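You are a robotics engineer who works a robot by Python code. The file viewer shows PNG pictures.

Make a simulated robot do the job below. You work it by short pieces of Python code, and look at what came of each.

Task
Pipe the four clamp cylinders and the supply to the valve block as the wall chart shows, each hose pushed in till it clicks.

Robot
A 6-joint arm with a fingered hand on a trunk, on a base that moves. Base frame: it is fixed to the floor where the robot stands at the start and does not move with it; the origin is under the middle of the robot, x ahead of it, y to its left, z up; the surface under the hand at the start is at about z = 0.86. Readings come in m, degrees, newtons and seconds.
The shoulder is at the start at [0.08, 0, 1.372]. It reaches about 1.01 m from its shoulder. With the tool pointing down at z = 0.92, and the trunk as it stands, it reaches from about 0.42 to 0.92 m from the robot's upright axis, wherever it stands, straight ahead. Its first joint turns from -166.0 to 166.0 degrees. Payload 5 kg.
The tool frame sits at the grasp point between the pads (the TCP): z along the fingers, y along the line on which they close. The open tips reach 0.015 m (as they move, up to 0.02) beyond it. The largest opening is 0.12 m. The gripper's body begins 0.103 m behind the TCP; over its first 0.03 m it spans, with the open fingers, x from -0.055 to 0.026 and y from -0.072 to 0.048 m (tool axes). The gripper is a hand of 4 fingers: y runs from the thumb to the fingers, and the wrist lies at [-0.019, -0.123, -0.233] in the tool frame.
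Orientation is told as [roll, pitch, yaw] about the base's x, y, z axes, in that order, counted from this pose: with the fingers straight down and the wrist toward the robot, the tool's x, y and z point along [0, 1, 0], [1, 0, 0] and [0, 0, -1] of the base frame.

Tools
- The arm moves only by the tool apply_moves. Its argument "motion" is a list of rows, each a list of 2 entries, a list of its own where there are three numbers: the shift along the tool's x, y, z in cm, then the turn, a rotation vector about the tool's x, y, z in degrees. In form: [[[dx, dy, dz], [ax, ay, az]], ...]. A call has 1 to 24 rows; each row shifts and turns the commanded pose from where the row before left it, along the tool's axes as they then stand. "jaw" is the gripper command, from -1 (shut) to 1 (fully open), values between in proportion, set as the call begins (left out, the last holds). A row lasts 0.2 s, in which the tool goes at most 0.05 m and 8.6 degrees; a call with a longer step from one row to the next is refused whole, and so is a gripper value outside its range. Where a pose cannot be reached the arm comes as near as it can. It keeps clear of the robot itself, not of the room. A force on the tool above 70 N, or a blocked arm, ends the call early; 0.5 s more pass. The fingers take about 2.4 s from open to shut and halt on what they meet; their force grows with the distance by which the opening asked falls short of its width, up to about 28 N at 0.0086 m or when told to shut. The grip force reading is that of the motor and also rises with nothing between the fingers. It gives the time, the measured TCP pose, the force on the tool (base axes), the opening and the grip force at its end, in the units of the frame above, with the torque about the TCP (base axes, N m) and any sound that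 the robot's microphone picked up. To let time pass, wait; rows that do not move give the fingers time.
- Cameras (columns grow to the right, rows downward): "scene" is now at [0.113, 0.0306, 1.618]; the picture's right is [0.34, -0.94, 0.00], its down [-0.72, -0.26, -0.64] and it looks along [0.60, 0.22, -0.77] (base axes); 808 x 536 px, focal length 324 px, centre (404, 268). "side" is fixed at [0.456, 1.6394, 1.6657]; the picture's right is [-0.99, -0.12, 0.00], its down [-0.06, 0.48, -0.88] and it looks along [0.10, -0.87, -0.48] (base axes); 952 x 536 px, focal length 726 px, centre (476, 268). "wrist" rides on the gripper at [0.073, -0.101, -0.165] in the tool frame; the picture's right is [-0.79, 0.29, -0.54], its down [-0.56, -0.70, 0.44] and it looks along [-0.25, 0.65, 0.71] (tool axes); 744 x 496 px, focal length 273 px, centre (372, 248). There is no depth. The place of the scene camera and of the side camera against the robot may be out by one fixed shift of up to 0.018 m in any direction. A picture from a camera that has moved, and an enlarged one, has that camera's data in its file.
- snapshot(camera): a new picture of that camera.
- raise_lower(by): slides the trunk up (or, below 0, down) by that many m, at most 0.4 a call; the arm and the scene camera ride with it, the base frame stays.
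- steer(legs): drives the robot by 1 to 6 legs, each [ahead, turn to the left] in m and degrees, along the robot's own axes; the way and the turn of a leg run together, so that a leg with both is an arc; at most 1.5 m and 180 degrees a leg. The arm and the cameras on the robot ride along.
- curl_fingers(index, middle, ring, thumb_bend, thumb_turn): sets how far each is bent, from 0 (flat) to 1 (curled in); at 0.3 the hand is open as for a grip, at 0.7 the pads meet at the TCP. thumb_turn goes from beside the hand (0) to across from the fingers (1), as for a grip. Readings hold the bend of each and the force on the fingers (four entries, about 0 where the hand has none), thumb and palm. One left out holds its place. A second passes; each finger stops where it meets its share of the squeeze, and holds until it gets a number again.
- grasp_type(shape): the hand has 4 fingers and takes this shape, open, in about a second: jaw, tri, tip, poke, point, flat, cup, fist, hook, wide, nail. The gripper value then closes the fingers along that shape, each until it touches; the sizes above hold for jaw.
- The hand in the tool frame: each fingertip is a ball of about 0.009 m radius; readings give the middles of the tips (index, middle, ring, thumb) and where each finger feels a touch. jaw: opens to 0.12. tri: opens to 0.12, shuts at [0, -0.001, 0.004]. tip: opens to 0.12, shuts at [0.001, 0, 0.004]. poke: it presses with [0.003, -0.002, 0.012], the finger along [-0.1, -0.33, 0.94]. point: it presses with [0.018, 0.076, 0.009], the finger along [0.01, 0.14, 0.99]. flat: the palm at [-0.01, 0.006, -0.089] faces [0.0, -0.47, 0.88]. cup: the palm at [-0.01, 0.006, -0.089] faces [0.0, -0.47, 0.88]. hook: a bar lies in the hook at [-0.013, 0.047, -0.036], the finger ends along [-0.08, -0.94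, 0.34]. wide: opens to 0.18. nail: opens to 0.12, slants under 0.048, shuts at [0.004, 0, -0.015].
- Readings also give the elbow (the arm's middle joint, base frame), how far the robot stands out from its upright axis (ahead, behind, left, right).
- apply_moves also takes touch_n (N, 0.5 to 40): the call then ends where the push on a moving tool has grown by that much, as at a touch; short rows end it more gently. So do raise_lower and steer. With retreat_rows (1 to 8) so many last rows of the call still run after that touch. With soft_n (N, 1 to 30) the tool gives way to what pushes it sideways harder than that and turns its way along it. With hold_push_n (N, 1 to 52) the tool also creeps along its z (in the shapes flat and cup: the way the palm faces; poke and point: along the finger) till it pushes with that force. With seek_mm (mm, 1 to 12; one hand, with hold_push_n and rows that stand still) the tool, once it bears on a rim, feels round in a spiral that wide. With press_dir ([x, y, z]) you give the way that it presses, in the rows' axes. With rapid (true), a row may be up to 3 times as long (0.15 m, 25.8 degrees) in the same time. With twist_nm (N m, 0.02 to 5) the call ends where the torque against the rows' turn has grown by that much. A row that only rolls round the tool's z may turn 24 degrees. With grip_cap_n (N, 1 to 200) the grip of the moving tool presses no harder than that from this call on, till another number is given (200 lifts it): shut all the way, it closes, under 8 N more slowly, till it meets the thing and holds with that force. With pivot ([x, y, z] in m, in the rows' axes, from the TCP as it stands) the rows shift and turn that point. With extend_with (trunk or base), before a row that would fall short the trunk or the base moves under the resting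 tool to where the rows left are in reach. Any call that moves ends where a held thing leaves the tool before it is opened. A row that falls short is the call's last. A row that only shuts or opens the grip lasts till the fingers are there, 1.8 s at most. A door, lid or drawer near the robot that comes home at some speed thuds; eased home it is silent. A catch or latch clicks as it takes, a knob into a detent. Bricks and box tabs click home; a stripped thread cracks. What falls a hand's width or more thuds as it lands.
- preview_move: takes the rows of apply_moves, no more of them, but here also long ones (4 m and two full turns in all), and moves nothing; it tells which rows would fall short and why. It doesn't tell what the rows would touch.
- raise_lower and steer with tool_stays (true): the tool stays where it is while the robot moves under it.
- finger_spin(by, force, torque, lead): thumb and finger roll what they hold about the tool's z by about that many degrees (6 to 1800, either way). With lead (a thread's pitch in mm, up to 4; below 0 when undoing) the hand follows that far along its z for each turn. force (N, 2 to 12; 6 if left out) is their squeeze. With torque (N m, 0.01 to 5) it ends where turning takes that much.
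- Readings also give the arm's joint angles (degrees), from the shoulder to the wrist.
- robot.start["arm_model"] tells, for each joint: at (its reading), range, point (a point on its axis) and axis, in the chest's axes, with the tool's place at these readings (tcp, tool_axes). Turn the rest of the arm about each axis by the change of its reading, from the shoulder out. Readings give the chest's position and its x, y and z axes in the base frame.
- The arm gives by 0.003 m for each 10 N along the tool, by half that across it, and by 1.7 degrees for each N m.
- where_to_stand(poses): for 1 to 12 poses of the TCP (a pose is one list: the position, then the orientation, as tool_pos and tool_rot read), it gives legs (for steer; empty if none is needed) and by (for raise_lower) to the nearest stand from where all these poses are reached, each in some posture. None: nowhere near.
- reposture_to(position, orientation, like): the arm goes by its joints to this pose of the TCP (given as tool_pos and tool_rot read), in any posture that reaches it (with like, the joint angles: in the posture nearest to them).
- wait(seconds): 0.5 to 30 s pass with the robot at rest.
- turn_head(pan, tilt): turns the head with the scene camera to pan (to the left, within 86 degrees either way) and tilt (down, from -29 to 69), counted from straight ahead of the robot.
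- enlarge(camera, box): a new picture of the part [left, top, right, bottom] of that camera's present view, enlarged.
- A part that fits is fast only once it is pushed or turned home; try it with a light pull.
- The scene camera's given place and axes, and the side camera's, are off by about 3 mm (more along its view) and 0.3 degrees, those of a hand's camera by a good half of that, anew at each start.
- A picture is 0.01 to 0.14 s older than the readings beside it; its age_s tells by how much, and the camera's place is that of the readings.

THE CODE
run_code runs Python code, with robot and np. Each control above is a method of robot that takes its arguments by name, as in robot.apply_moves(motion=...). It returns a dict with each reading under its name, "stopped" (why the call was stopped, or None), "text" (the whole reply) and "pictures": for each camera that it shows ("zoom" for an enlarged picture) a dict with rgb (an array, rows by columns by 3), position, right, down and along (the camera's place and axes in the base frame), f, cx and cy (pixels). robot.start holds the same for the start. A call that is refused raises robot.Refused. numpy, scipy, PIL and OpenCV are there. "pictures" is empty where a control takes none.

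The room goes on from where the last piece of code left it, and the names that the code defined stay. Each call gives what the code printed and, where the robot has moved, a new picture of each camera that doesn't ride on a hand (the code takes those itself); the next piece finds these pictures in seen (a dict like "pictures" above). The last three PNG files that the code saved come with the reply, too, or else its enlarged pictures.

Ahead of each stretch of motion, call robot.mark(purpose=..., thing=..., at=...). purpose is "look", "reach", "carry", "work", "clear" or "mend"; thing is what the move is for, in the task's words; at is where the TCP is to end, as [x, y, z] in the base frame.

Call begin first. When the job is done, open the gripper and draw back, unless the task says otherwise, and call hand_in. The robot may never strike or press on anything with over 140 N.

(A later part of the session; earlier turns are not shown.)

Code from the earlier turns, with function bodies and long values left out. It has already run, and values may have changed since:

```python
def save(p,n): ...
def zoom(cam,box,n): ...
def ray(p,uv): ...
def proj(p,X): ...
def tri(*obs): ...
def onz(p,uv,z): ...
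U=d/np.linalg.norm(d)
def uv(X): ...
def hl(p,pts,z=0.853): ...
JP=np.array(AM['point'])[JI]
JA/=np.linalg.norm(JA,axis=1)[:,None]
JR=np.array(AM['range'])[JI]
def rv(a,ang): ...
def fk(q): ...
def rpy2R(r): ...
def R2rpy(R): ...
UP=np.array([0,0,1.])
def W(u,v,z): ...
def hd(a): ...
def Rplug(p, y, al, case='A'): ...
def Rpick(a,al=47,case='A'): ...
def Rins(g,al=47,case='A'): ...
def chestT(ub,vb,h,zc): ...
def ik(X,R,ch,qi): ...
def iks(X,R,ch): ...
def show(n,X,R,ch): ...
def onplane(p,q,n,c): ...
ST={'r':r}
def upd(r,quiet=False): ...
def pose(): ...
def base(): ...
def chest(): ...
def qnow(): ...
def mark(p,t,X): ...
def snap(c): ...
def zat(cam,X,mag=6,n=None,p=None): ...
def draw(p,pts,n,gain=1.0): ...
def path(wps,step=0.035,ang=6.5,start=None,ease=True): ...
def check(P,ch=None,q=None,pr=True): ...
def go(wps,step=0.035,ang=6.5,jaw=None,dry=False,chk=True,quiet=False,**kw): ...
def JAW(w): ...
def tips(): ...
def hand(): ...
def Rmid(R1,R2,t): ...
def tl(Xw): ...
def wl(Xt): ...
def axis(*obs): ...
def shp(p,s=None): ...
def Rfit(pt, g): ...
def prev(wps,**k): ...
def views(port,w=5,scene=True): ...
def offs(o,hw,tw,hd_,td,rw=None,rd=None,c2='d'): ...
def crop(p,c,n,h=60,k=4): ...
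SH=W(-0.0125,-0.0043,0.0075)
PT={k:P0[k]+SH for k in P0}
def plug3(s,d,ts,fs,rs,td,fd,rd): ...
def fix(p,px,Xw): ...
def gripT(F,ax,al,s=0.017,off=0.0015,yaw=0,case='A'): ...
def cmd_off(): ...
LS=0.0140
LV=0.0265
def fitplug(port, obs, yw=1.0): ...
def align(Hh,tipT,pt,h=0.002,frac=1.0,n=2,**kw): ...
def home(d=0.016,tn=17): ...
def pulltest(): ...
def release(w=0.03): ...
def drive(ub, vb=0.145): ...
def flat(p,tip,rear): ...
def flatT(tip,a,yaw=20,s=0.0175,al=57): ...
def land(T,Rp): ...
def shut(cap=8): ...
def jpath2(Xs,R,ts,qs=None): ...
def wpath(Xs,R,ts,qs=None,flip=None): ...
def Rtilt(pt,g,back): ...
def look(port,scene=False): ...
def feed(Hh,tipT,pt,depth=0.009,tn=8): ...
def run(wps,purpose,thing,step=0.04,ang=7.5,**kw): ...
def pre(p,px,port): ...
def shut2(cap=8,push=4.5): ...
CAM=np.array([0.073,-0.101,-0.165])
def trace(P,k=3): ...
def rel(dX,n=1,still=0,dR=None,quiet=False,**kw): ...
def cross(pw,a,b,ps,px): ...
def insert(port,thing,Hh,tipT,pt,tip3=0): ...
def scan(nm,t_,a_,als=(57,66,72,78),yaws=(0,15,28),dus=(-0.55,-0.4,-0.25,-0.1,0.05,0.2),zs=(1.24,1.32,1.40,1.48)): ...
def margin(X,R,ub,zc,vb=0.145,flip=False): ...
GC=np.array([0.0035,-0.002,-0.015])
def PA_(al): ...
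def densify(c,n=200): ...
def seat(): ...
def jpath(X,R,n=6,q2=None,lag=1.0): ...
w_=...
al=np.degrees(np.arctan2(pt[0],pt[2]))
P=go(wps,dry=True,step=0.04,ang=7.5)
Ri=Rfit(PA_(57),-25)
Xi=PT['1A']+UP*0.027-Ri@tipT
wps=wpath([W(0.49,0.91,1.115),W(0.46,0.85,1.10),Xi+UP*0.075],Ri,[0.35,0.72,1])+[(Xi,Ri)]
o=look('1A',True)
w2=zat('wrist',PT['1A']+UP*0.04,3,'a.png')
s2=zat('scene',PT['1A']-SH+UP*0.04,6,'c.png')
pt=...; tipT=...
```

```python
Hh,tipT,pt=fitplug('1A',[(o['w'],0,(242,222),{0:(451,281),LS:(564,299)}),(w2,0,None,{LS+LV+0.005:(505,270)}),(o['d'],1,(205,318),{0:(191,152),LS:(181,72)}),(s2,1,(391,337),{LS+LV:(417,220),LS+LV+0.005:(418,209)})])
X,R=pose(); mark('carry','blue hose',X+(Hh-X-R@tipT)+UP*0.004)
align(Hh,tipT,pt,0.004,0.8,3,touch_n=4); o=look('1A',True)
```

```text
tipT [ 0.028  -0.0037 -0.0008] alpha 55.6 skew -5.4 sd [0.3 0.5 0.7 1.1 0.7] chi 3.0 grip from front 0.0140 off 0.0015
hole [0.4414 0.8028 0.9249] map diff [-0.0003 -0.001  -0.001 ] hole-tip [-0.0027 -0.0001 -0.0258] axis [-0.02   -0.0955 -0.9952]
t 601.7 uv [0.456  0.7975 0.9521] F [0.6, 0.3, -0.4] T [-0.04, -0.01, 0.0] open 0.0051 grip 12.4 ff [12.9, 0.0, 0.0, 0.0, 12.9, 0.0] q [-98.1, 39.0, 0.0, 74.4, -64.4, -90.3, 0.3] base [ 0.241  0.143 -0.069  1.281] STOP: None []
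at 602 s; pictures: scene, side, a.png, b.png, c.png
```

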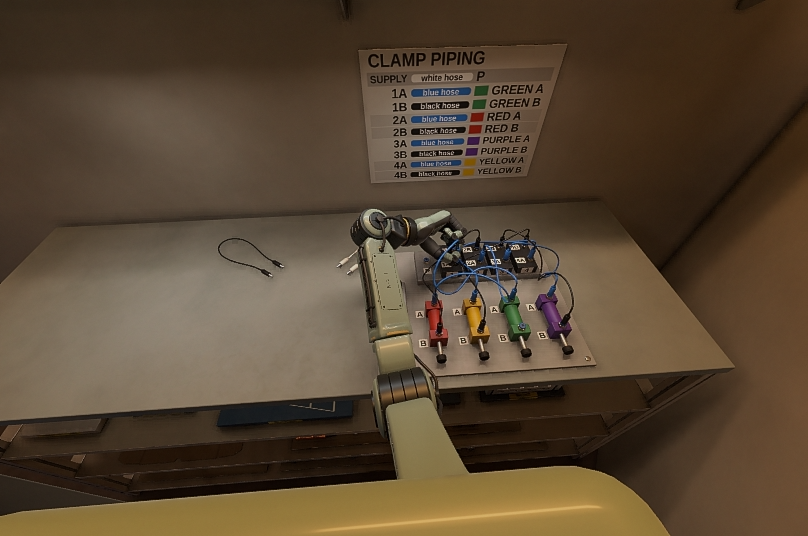

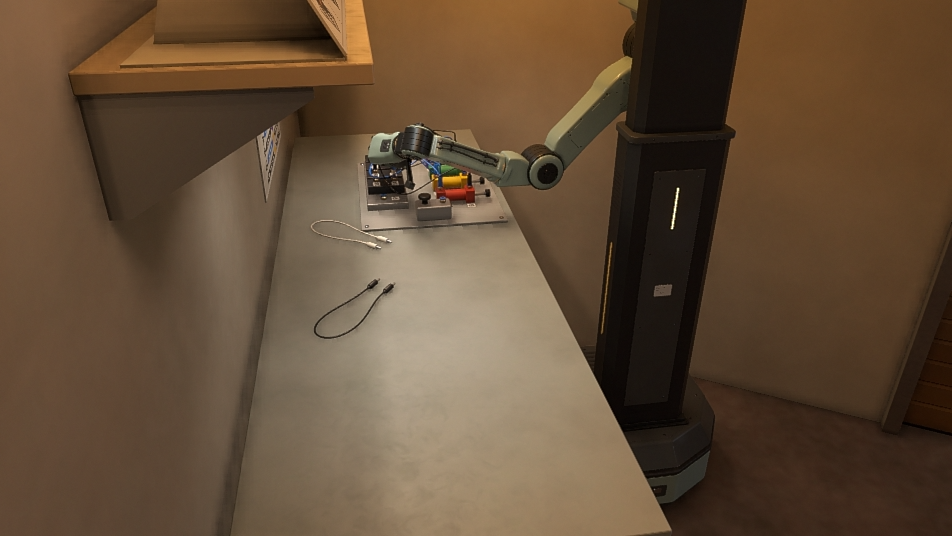

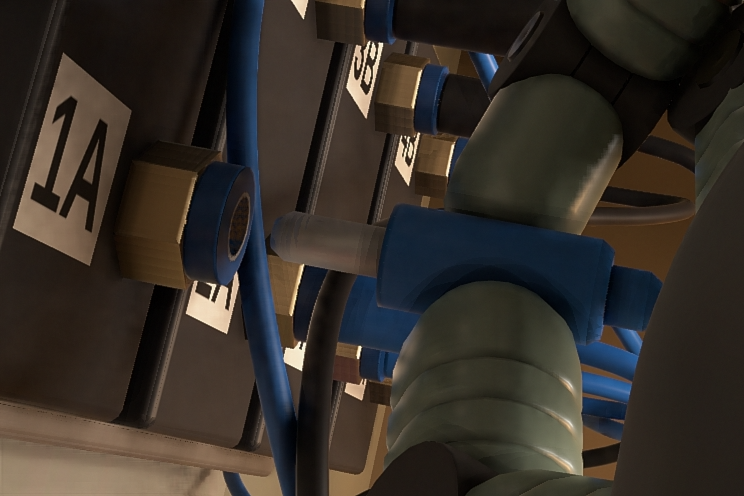

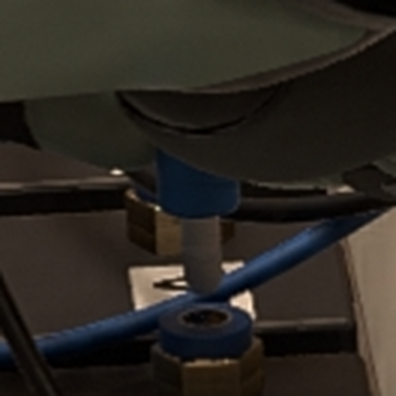

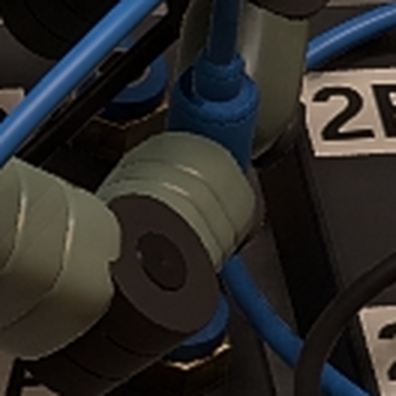

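```python
Hh,tipT,pt=fitplug('1A',[(o['w'],0,(239,226),{0:(271,235),LS:(386,255),LS+LV+0.005:(655,302)}),(o['d'],1,(205,318),{0:(204,292)}),(o['s'],1,(180,307),{LS+LV:(217,94),LS+LV+0.005:(221,67)})])
X,R=pose(); D=Hh-X-R@tipT
if np.linalg.norm(D[:2])<0.003:
    ok=insert('1A','blue hose',Hh,tipT,pt); print(ok)
    o=look('1A')
```

```text
tipT [ 0.0276 -0.0024  0.0005] alpha 54.7 skew -4.3 sd [0.3 0.5 0.7 1.  0.7] chi 2.0 grip from front 0.0143 off 0.0009
hole [0.4415 0.8036 0.9249] map diff [-0.0002 -0.0003 -0.0009] hole-tip [-0.0007  0.0002 -0.0039] axis [ 0.0215 -0.007  -0.9997]
t 604.5 uv [0.4569 0.7994 0.9403] F [-0.6, -1.1, 6.0] T [0.06, -0.05, -0.01] open 0.0048 grip 28.0 ff [24.5, 0.0, 0.0, 0.0, 25.1, 0.0] q [-98.1, 38.7, 0.0, 72.6, -64.3, -89.3, 2.2] base [ 0.241  0.143 -0.169  1.281] STOP: None []
tips [0.0052, 0.0113, -0.0138] [0.0015, -0.0131, -0.019] touch [[0.0051, 0.0045, -0.0147], None, None, [0.0035, -0.0063, -0.015]] bend [0.75, 1.0, 1.0, 0.48, 1.0]
depth 0.0079
t 606.3 uv [0.4568 0.799  0.9334] F [0.0, -1.0, 22.9] T [0.31, -0.12, -0.01] open 0.0046 grip 27.8 ff [26.4, 0.0, 0.0, 0.0, 28.0, 0.1] q [-98.1, 38.4, 0.0, 72.0, -64.4, -88.6, 3.8] base [ 0.241  0.143 -0.069  1.282] STOP: None []
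tips [0.0052, 0.0113, -0.0138] [-0.0021, -0.0113, -0.0192] touch [[0.0046, 0.006, -0.0139], None, None, [-0.001, -0.005, -0.0173]] bend [0.74, 1.0, 1.0, 0.48, 1.0]
NO SNAP
False
at 607 s; pictures: scene, side, a.png, b.png
```

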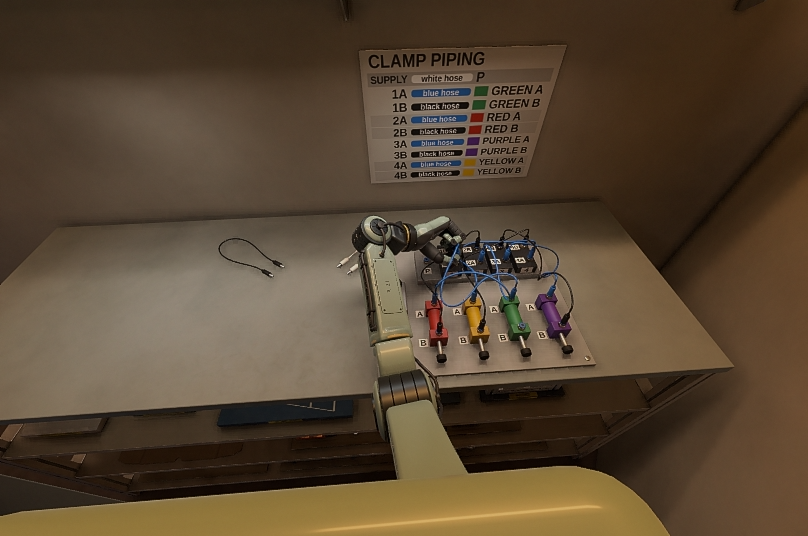

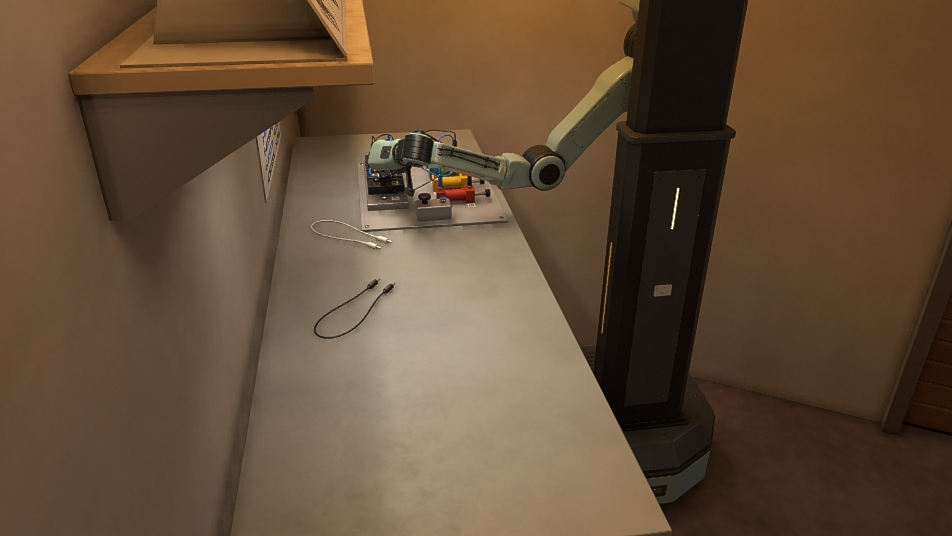

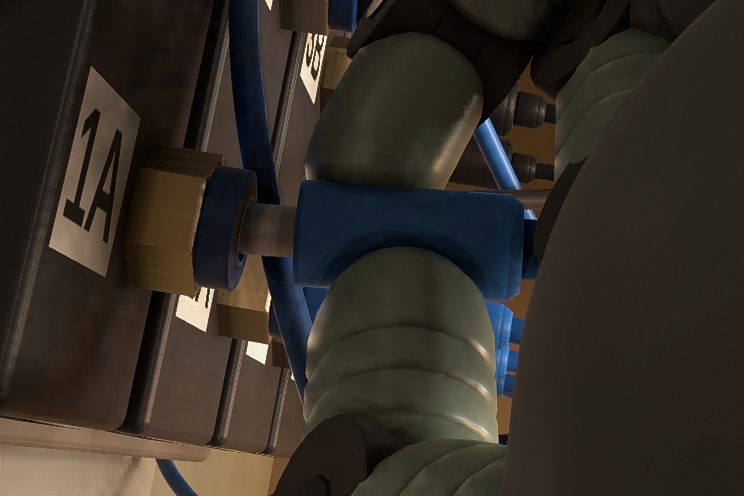

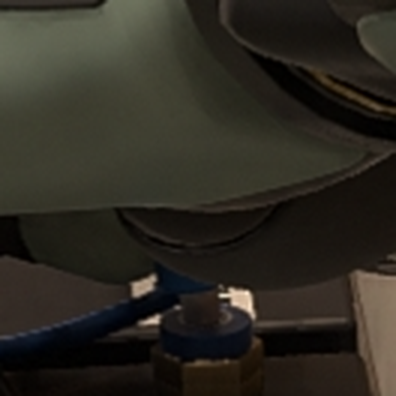

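```python
r=rel(-UP*0.004,3,touch_n=7); print(r.get('heard')); hand(); o=look('1A')
```

```text
t 609.4 uv [0.4553 0.7996 0.9304] F [0.1, -2.0, 25.6] T [0.34, -0.15, 0.01] open 0.0046 grip 28.1 ff [26.9, 0.0, 0.0, 0.0, 28.7, 0.1] q [-98.1, 38.3, 0.0, 71.7, -64.5, -88.4, 4.4] base [ 0.241  0.143 -0.169  1.282] STOP: None []
None
tips [0.0052, 0.0113, -0.0138] [-0.0034, -0.0114, -0.0192] touch [[0.0039, 0.0051, -0.0138], None, None, [-0.0025, -0.0046, -0.0173]] bend [0.74, 1.0, 1.0, 0.48, 1.0]
at 610 s; pictures: scene, side, a.png, b.png
```

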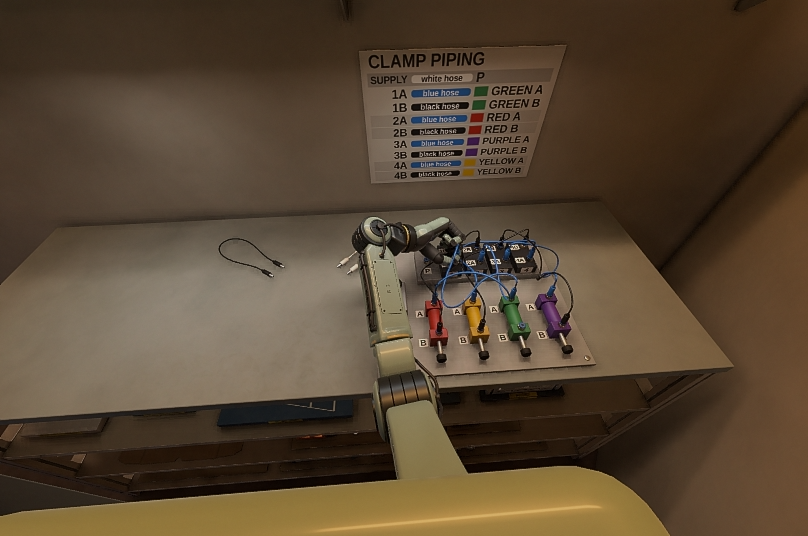

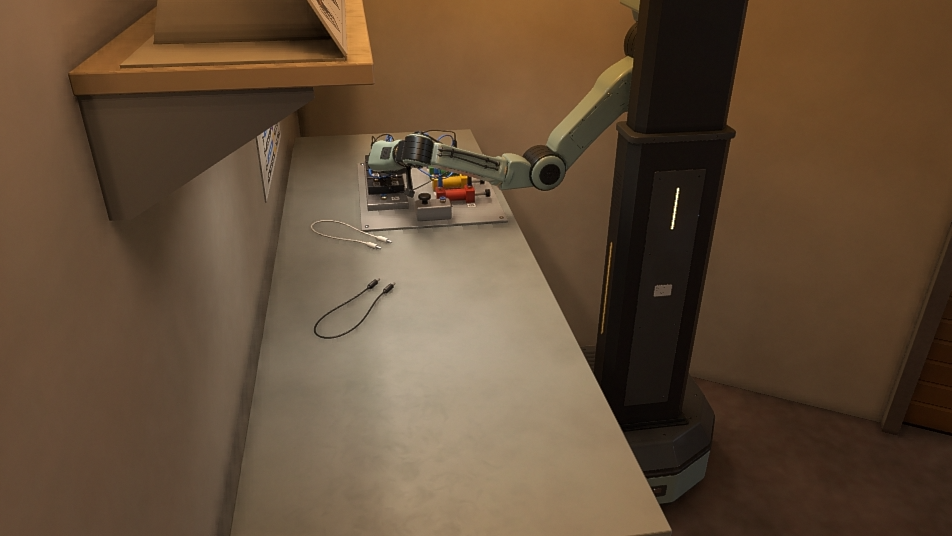

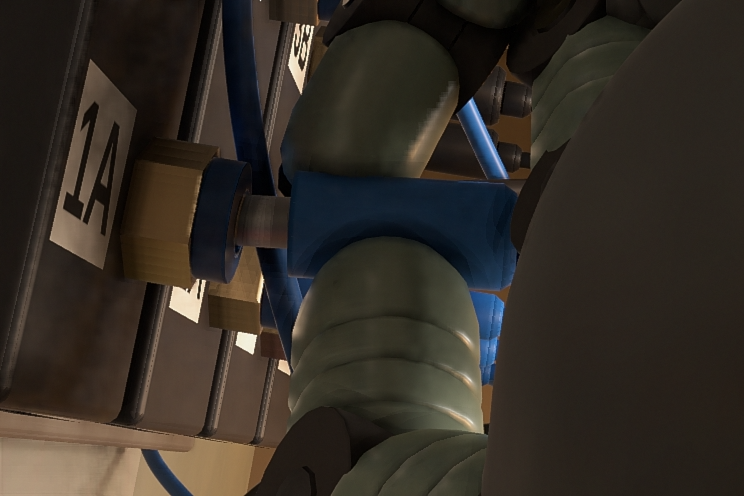

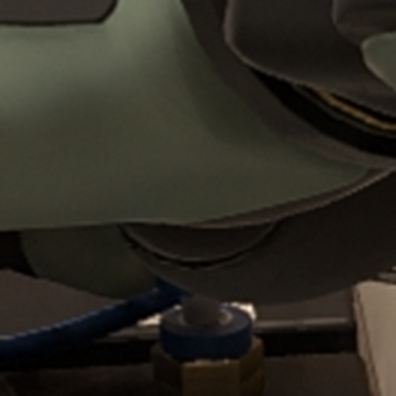

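```python
mark('work','blue hose',pose()[0]+UP*0.012)
F=ST['r']['ft_force'][2]
rel(UP*F/1760,2,quiet=True); print(ST['r']['ft_force'])
rel([0,0,0],1,jaw=JAW(0.018),quiet=True); print(ST['r']['opening'])
if ST['r']['opening']<0.014: rel([0,0,0],1,jaw=JAW(0.018),quiet=True)
X,R=pose(); tgt=Hh+UP*0.038-R@GC; print(uv(tgt-X))
rel(tgt-X,2); o=look('1A',True)
```

```text
[-0.7, 1.5, 3.3]
0.0195
[-0.0012  0.0021  0.0238]
t 612.6 uv [0.457  0.8005 0.9569] F [-0.7, -0.3, 0.6] T [0.02, -0.02, 0.0] open 0.0189 grip 0.2 ff [0.0, 0.1, 0.0, 0.0, 0.0, 0.0] q [-98.1, 39.6, 0.0, 74.0, -64.3, -90.4, 0.1] base [ 0.241  0.143 -0.169  1.282] STOP: None []
at 613 s; pictures: scene, side, a.png, b.png, c.png
```

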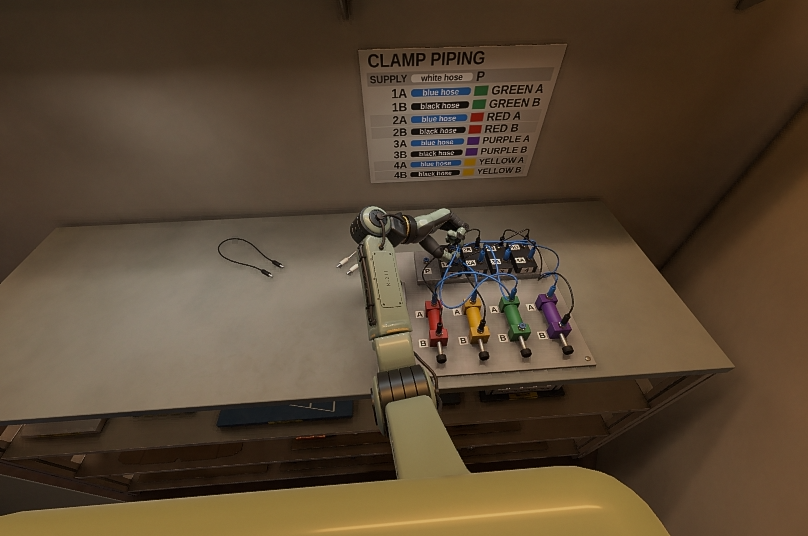

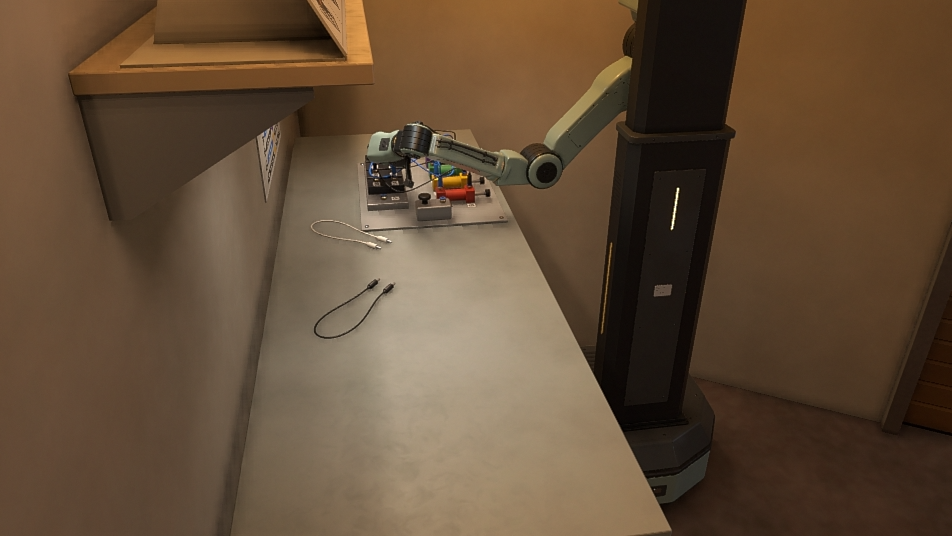

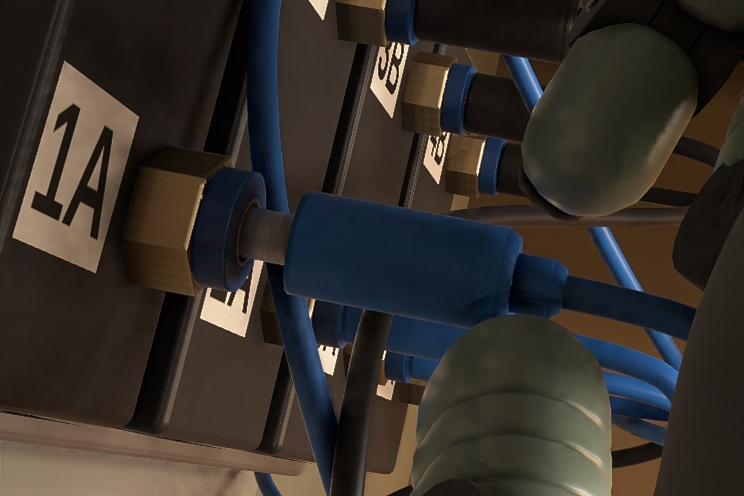

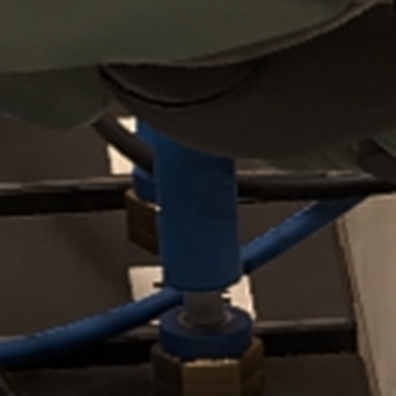

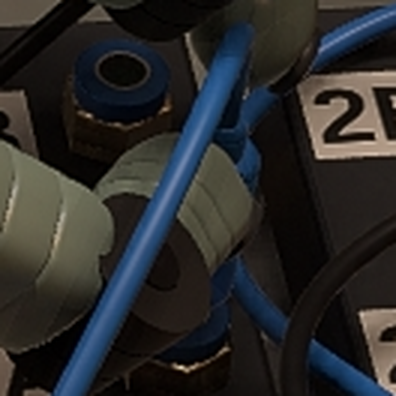

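```python
mark('work','blue hose',pose()[0]-UP*0.008)
rel(U*0.002+UP*0.001,1,quiet=True)
rel([0,0,0],1,jaw=-1.0); hand()
w_=zat('wrist',PT['1A']+UP*0.025,5,'a.png')
if 0.001<abs(ST['r']['fingertips'][0][1]-ST['r']['fingertips'][3][1])-0.018<0.012:
    r=rel(-UP*0.021,8,touch_n=28); print(r.get('heard')); hand(); w_=zat('wrist',PT['1A']+UP*0.025,5,'b.png')
```

```text
t 615.0 uv [0.4598 0.8004 0.9588] F [1.2, -1.5, 3.8] T [-0.01, -0.06, -0.01] open 0.0003 grip 20.3 ff [14.1, 0.0, 0.0, 0.1, 6.4, 0.0] q [-97.9, 39.7, 0.0, 74.1, -64.4, -90.3, -0.1] base [ 0.241  0.143 -0.169  1.283] STOP: None []
tips [0.0078, 0.0056, -0.0153] [0.0036, -0.0126, -0.0168] touch [[0.0125, 0.0001, -0.0101], None, None, [0.0098, -0.0085, -0.0101]] bend [0.76, 0.96, 0.98, 0.48, 1.0]
at 615 s; pictures: scene, side, a.png
```

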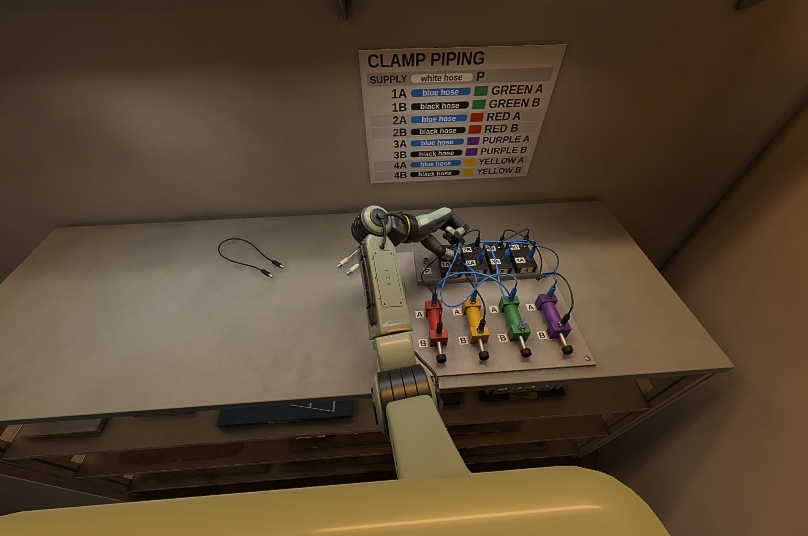

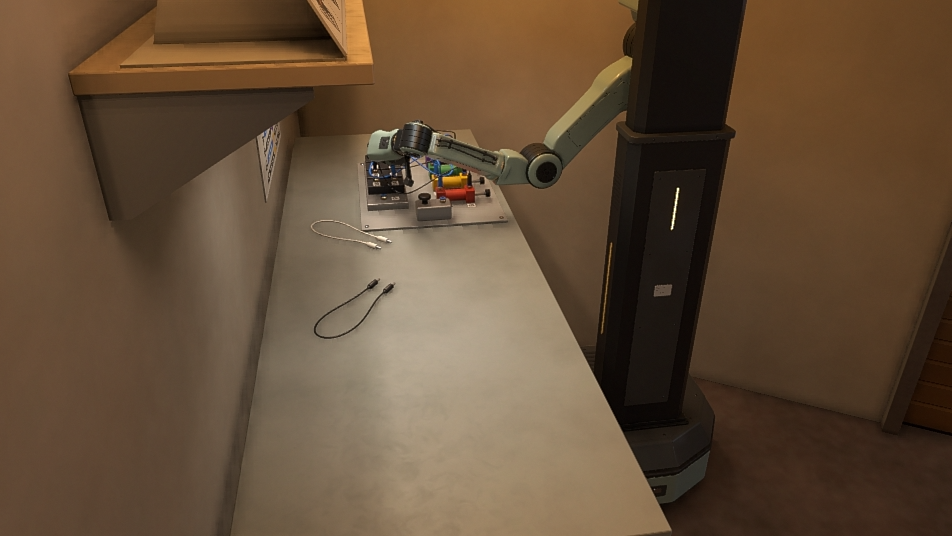

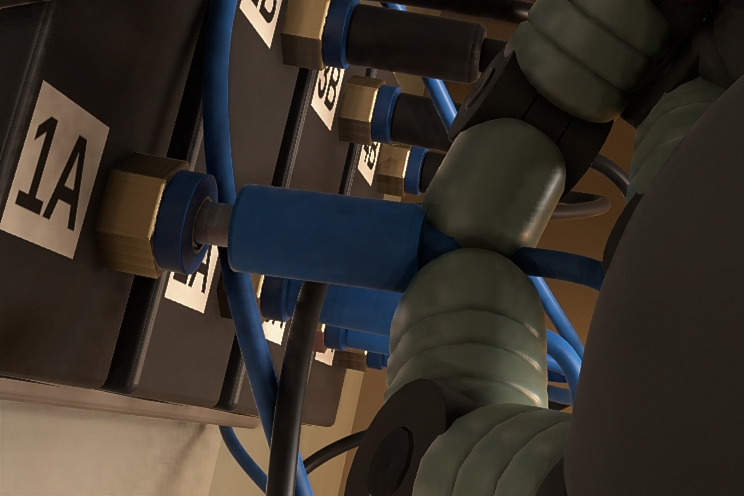

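```python
r=rel(-UP*0.019,7,touch_n=26); print(r.get('heard')); hand(); w_=zat('wrist',PT['1A']+UP*0.025,5,'a.png')
```

```text
t 617.5 uv [0.4605 0.8004 0.9606] F [-3.3, -4.5, 5.9] T [-0.01, -0.05, 0.06] open 0.0 grip 27.1 ff [26.2, 0.0, 0.0, 0.1, 0.0, 0.0] q [-97.9, 39.7, 0.0, 74.1, -64.5, -90.0, 0.2] base [ 0.241  0.143 -0.069  1.282] STOP: stopped in row 7: the force on the tool changed by as much as was asked; the commanded pose now lies on the row's line, as far along as the tool got ["stopped in row 7: the force on the tool changed by as much as was asked; the commanded pose now lies on the row's line, as far along as the tool got"]
None
tips [0.0054, 0.0021, -0.0158] [0.0043, -0.0098, -0.0177] touch [[0.0099, -0.0021, -0.0109], None, None, None] bend [0.77, 1.0, 1.0, 0.53, 1.0]
at 617 s; pictures: scene, side, a.png
```

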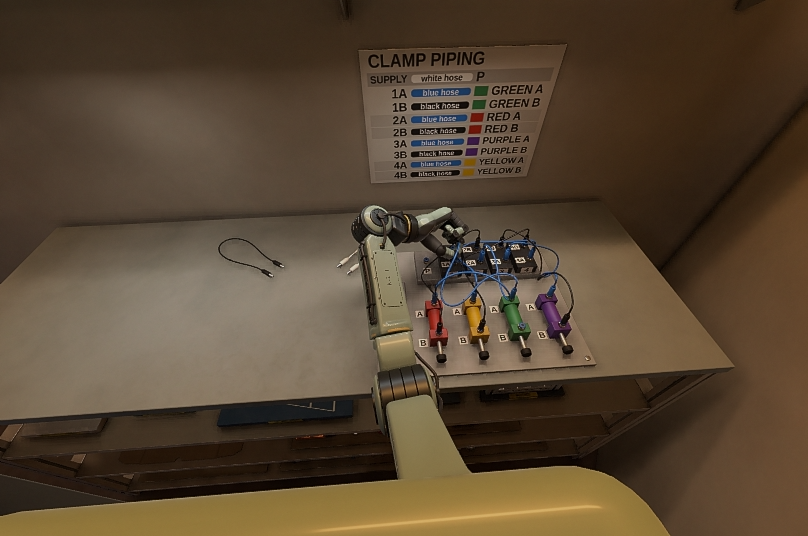

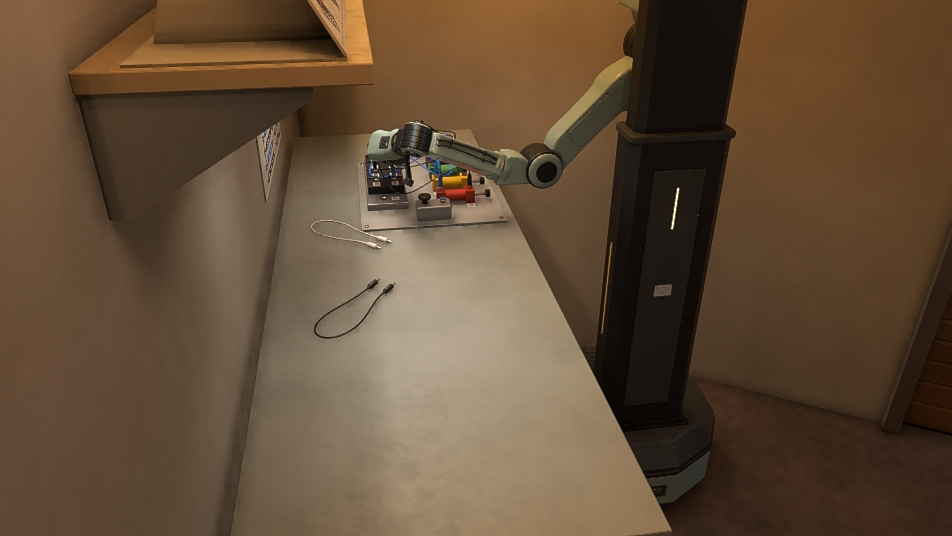

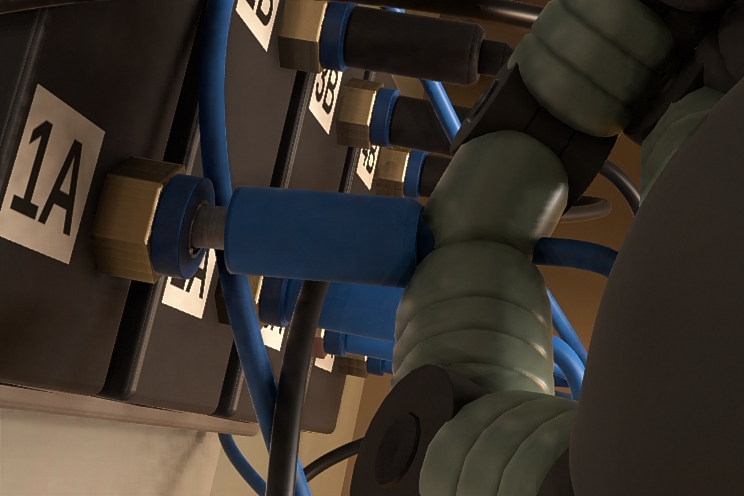

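```python
print(ST['r']['text'][:1500]); o=look('1A',True); s2=zat('scene',PT['1A']-SH+UP*0.04,6,'a.png')
```

```text
time_s: 617.5
tool_pos: [0.897, -0.2194, 0.9606]
tool_rot: [-55.9, -5.0, -9.1]
ft_force: [-3.3, -4.5, 5.9]
wrist_torque: [-0.01, -0.05, 0.06]
opening: 0.0
gripper_force: 27.1
shape: nail
bend: [0.77, 1.0, 1.0, 0.53, 1.0]
finger forces: [26.2, 0.0, 0.0, 0.1, 0.0, 0.0]
fingertips: [[0.0054, 0.0021, -0.0158], [-0.0111, -0.0035, -0.0685], [-0.0325, -0.0059, -0.0788], [0.0043, -0.0098, -0.0177]]
touch: [[0.0099, -0.0021, -0.0109], -, -, -]
joint angles: [-97.9, 39.7, 0.0, 74.1, -64.5, -90.0, 0.2]
elbow: [0.4929, -0.1469, 0.9916]
joints allow a turn about the tool's z of: [50.0, -100.0]
trunk travel left (down, up): [-0.562, 0.278]
robot x, y, heading: [0.2042, -0.1916, -73.9]
stands out: [0.296, 0.296, 0.735, 0.338]
chest position: [0.2063, -0.1919, 1.2822]
chest axes: [[0.2784, -0.9605, 0.0], [0.9605, 0.2784, 0.0013], [-0.0013, -0.0004, 1.0]]
head pan, tilt: [86.0, 47.9]
stopped in row 7: the force on the tool changed by as much as was asked; the commanded pose now lies on the row's line, as far along as the tool got
at 617 s; pictures: b.png, c.png, a.png
```

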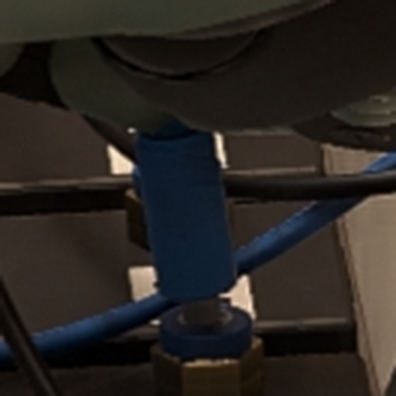

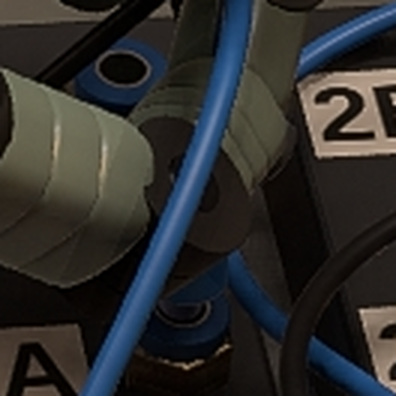

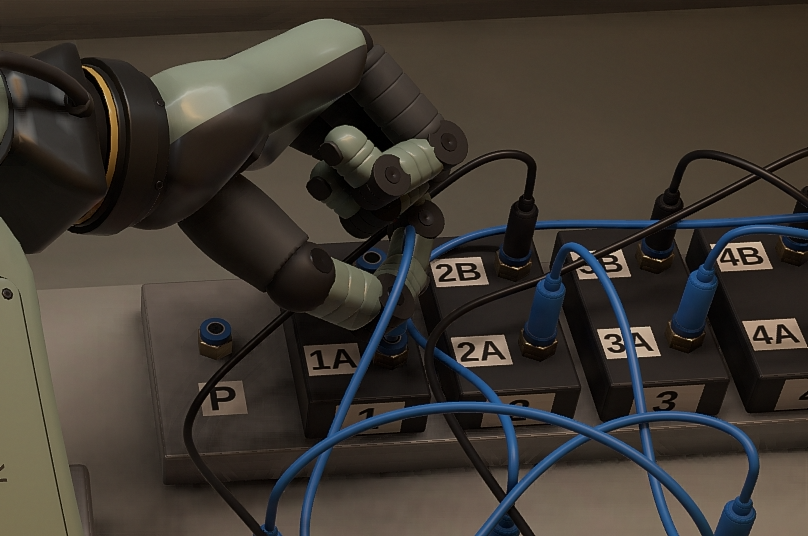

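```python
def mom(Hh):
    X,R=pose(); F=np.array(ST['r']['ft_force']); M=np.array(ST['r']['wrist_torque'])+np.cross(X-(Hh-UP*0.004),F)
    print('   F',uv(F).round(1),'M at stem',uv(M).round(3)); return F,M
mom(Hh)
mark('mend','blue hose',Hh+UP*0.022-pose()[1]@GC)
rel([0,0,0],1,jaw=JAW(0.02),quiet=True); print(ST['r']['opening']); hand(); mom(Hh)
if ST['r']['opening']<0.014: rel([0,0,0],1,jaw=JAW(0.02),quiet=True); hand(); mom(Hh)
o=look('1A',True)
```

```text
F [ 3.4 -4.4  5.9] M at stem [ 0.202 -0.001 -0.014]
0.022
tips [0.0037, 0.0204, -0.0147] [0.0028, -0.0215, -0.0163] touch None bend [0.72, 0.93, 0.95, 0.48, 1.0]
   F [0.1 0.5 0.6] M at stem [-0.017 -0.028  0.01 ]
at 620 s; pictures: scene, side, a.png, b.png, c.png
```

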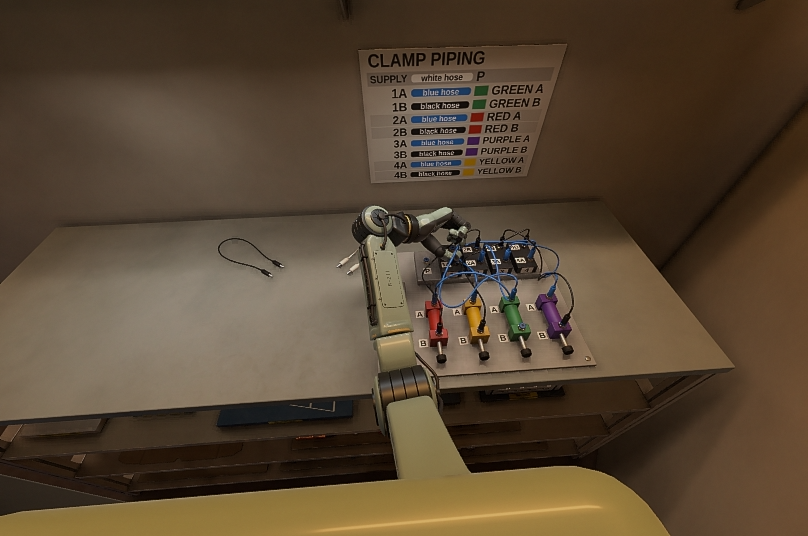

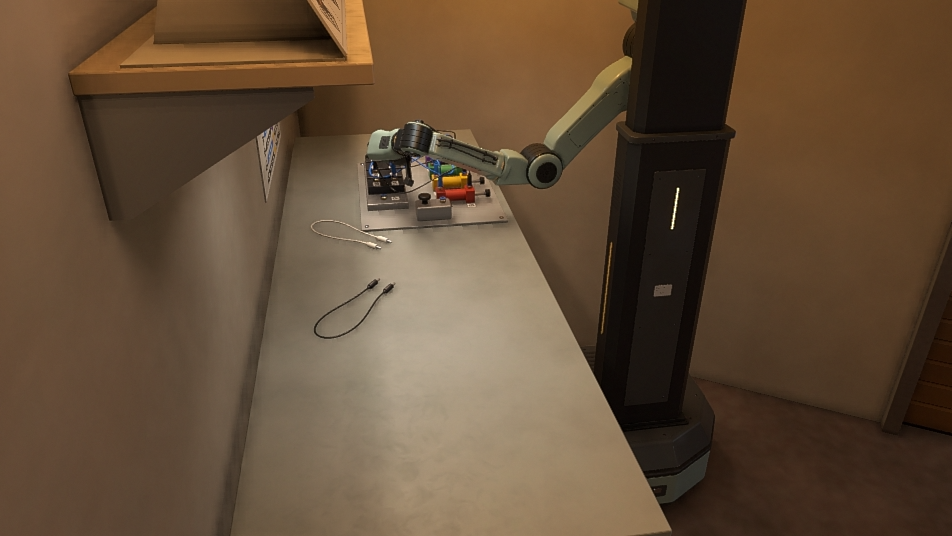

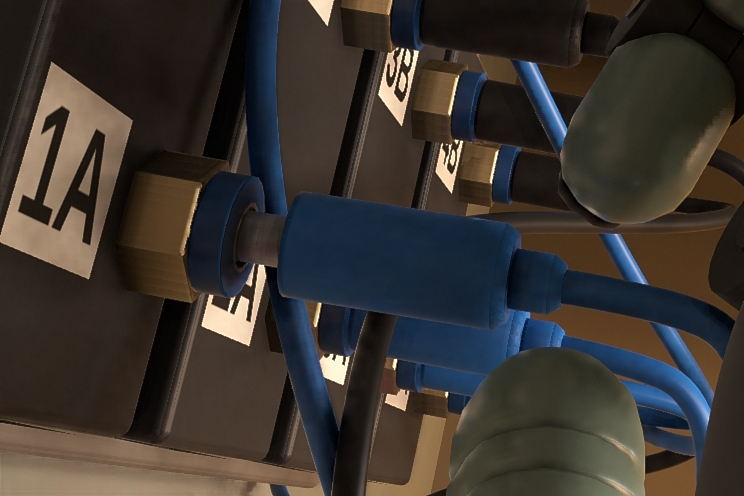

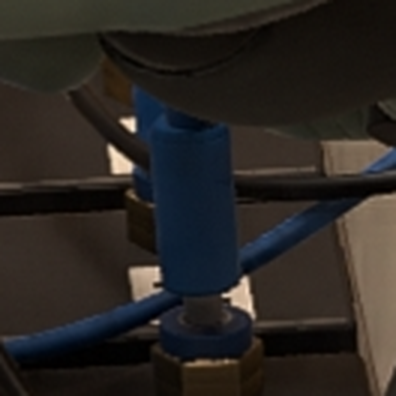

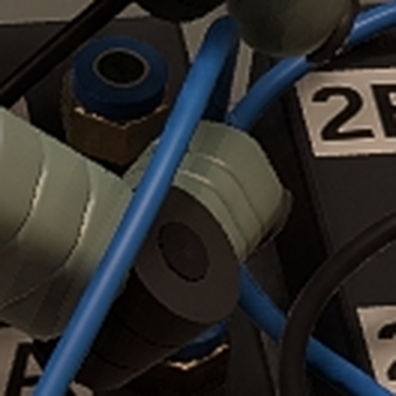

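```python
X,R=pose(); tgt=Hh+UP*0.022-R@GC-R[:,1]*0.0005; print(uv(tgt-X))
rel(tgt-X,2,quiet=True)
rel([0,0,0],1,jaw=-1.0,quiet=True); hand(); F,M=mom(Hh)
mark('work','blue hose',pose()[0]-UP*0.006)
def ease_in(Hh,fmax=24,first=0.007):
    F,M=mom(Hh); dz=first
    for i in range(7):
        lat=np.cross(M,UP)*0.014; n=np.linalg.norm(lat)
        if n>0.002: lat*=0.002/n
        r=rel(lat-UP*dz,3 if dz>0.004 else 2,still=1,quiet=True); F,M=mom(Hh); print('   z %.4f'%pose()[0][2],r.get('heard'),r['stopped'])
        if r.get('heard'): return True
        if F[2]>fmax and np.linalg.norm(M[:2])<0.05: break
        dz=float(np.clip((fmax+1-F[2])/1760,0.0,0.004))
    return False
ok=ease_in(Hh); hand(); print(ok); o=look('1A')
```

```text
[-0.0049 -0.0003 -0.0187]
tips [0.0052, 0.0102, -0.014] [0.0028, -0.015, -0.0171] touch [[0.0041, 0.0044, -0.0082], None, None, [0.0016, -0.0078, -0.0104]] bend [0.75, 0.98, 0.99, 0.48, 1.0]
   F [0.3 1.4 0.2] M at stem [ 0.004 -0.005 -0.034]
   F [0.3 1.4 0.2] M at stem [ 0.004 -0.005 -0.034]
   F [-1.7  1.3  6.1] M at stem [-0.031 -0.043  0.016]
   z 0.9350 None None
   F [-1.  -0.1 11.6] M at stem [ 0.006 -0.051 -0.034]
   z 0.9340 None None
   F [-1.   0.3 13.4] M at stem [ 0.    -0.087 -0.   ]
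   z 0.9304 None None
   F [ 1.5 -1.2 22.3] M at stem [ 0.061 -0.094 -0.046]
   z 0.9302 None None
   F [ 5.9  1.5 24.6] M at stem [ 0.07  -0.052 -0.016]
   z 0.9301 None None
   F [ 6.8  3.8 23.5] M at stem [ 0.089 -0.081 -0.004]
   z 0.9299 snap None
tips [0.0057, 0.0109, -0.0125] [-0.0015, -0.0129, -0.0163] touch [[0.0047, 0.0052, -0.0061], None, None, [-0.0015, -0.006, -0.0093]] bend [0.74, 1.0, 1.0, 0.48, 1.0]
True
at 627 s; pictures: scene, side, a.png, b.png
```

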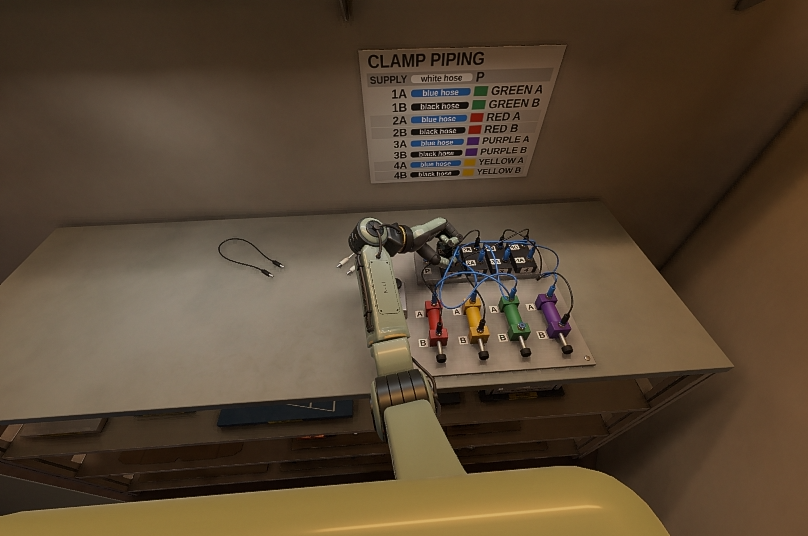

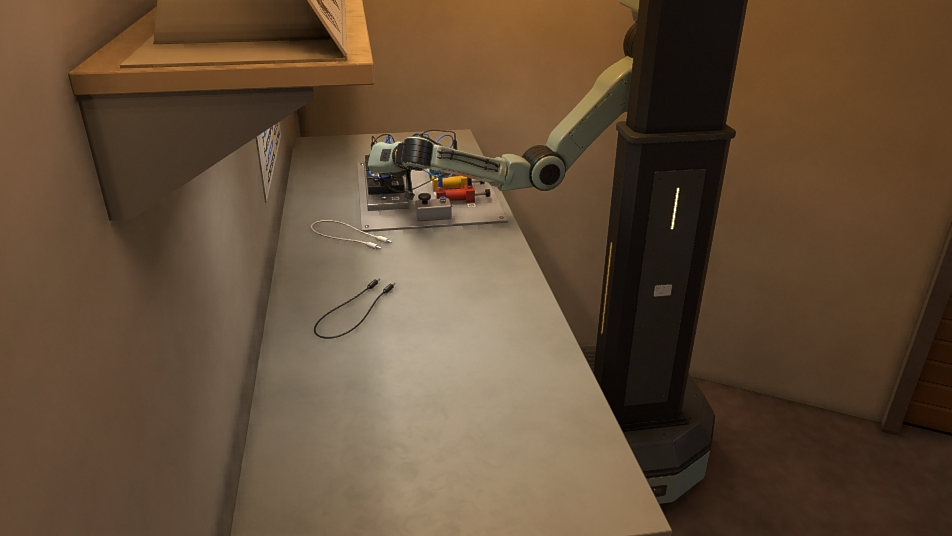

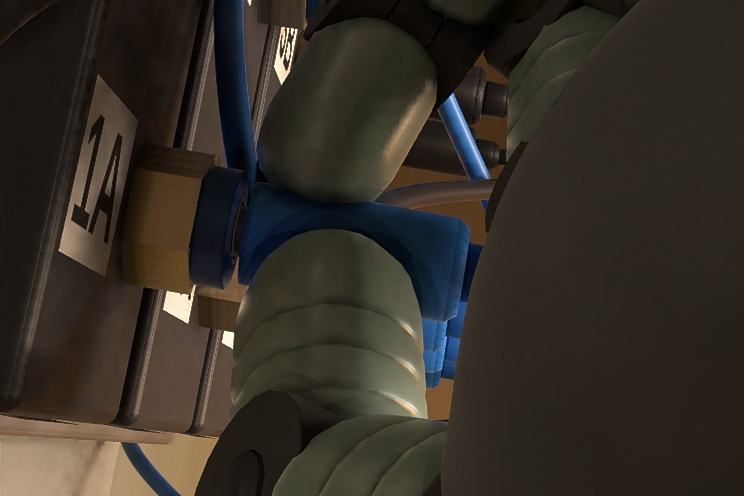

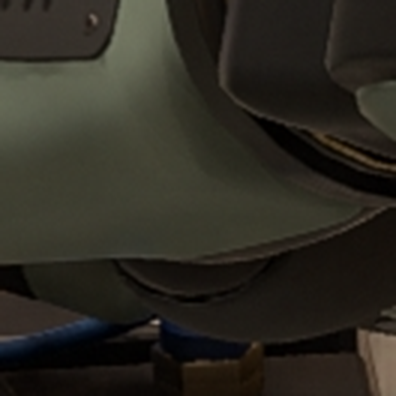

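```python
F=np.array(ST['r']['ft_force'])
r=rel(UP*(F[2]+5)/1760+F*[1,1,0]/2600,3,still=1); hand()
if r['ft_force'][2]>-2.5: r=rel(UP*0.003,2,still=1)
w_=zat('wrist',PT['1A']+UP*0.02,5,'a.png')
```

```text
t 628.4 uv [0.4508 0.8007 0.9324] F [0.2, -0.2, -0.1] T [-0.09, 0.01, -0.01] open 0.0004 grip 12.7 ff [16.3, 0.0, 0.0, 0.1, 15.4, 0.0] q [-98.6, 38.8, 0.0, 71.3, -64.8, -89.3, 3.4] base [ 0.241  0.143 -0.069  1.284] STOP: None []
tips [0.006, 0.0105, -0.0131] [0.0014, -0.0137, -0.0156] touch [[0.0055, 0.0035, -0.0064], None, None, [0.0023, -0.0074, -0.0077]] bend [0.74, 1.0, 1.0, 0.48, 1.0]
t 629.6 uv [0.4507 0.8019 0.9352] F [-0.9, 1.5, -2.9] T [-0.11, 0.03, 0.0] open 0.0004 grip 25.2 ff [19.8, 0.0, 0.1, 0.1, 18.7, 0.0] q [-98.6, 38.9, 0.0, 71.4, -64.8, -89.4, 3.1] base [ 0.241  0.143 -0.069  1.283] STOP: None []
at 630 s; pictures: scene, side, a.png
```

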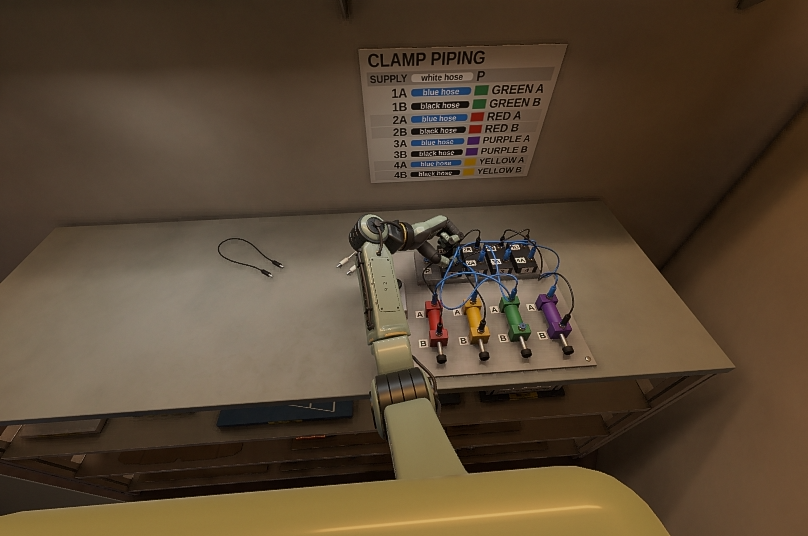

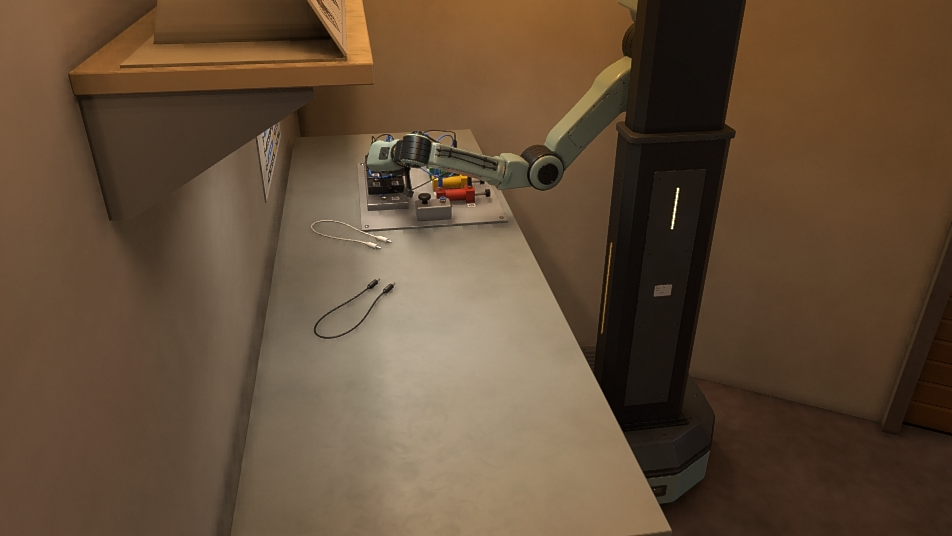

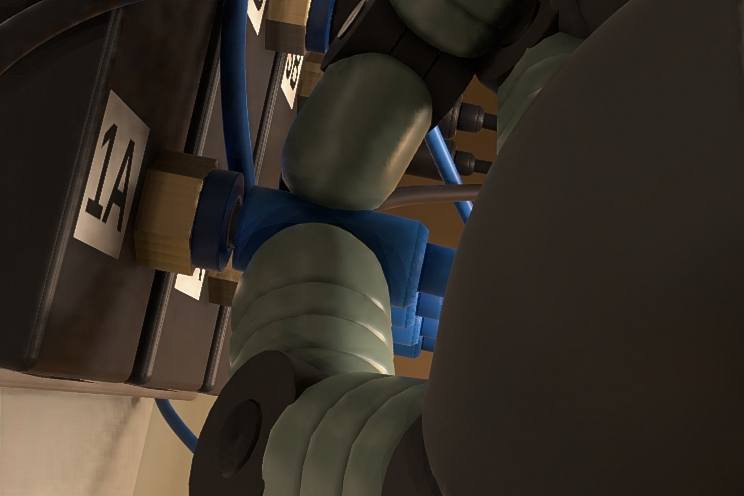

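```python
s_=zat('scene',W(-0.08,0.9,0.865)-SH,6,'a.png'); d_=zat('side',W(-0.08,0.9,0.865)-SH,5,'b.png'); s2=zat('scene',W(0.18,0.9,0.865)-SH,6,'c.png')
print(JR, JP, JA)
```

```text
[[-164.  164.]
 [ -66.  124.]
 [   2.  147.]
 [-164.  164.]
 [-115.  115.]
 [-172.  172.]] [[ 0.0799 -0.0003  0.1051]
 [ 0.0799 -0.0003  0.0001]
 [ 0.2143  0.3045 -0.2371]
 [ 0.2556  0.3982 -0.1837]
 [ 0.319   0.542  -0.0143]
 [ 0.3611  0.5421 -0.0702]] [[ 0.0001  0.0002 -1.    ]
 [ 0.9151 -0.4033  0.    ]
 [ 0.9151 -0.4033  0.    ]
 [ 0.2743  0.6224  0.7331]
 [ 0.548  -0.7276  0.4126]
 [ 0.6018  0.0003 -0.7987]]
at 630 s; pictures: a.png, b.png, c.png
```

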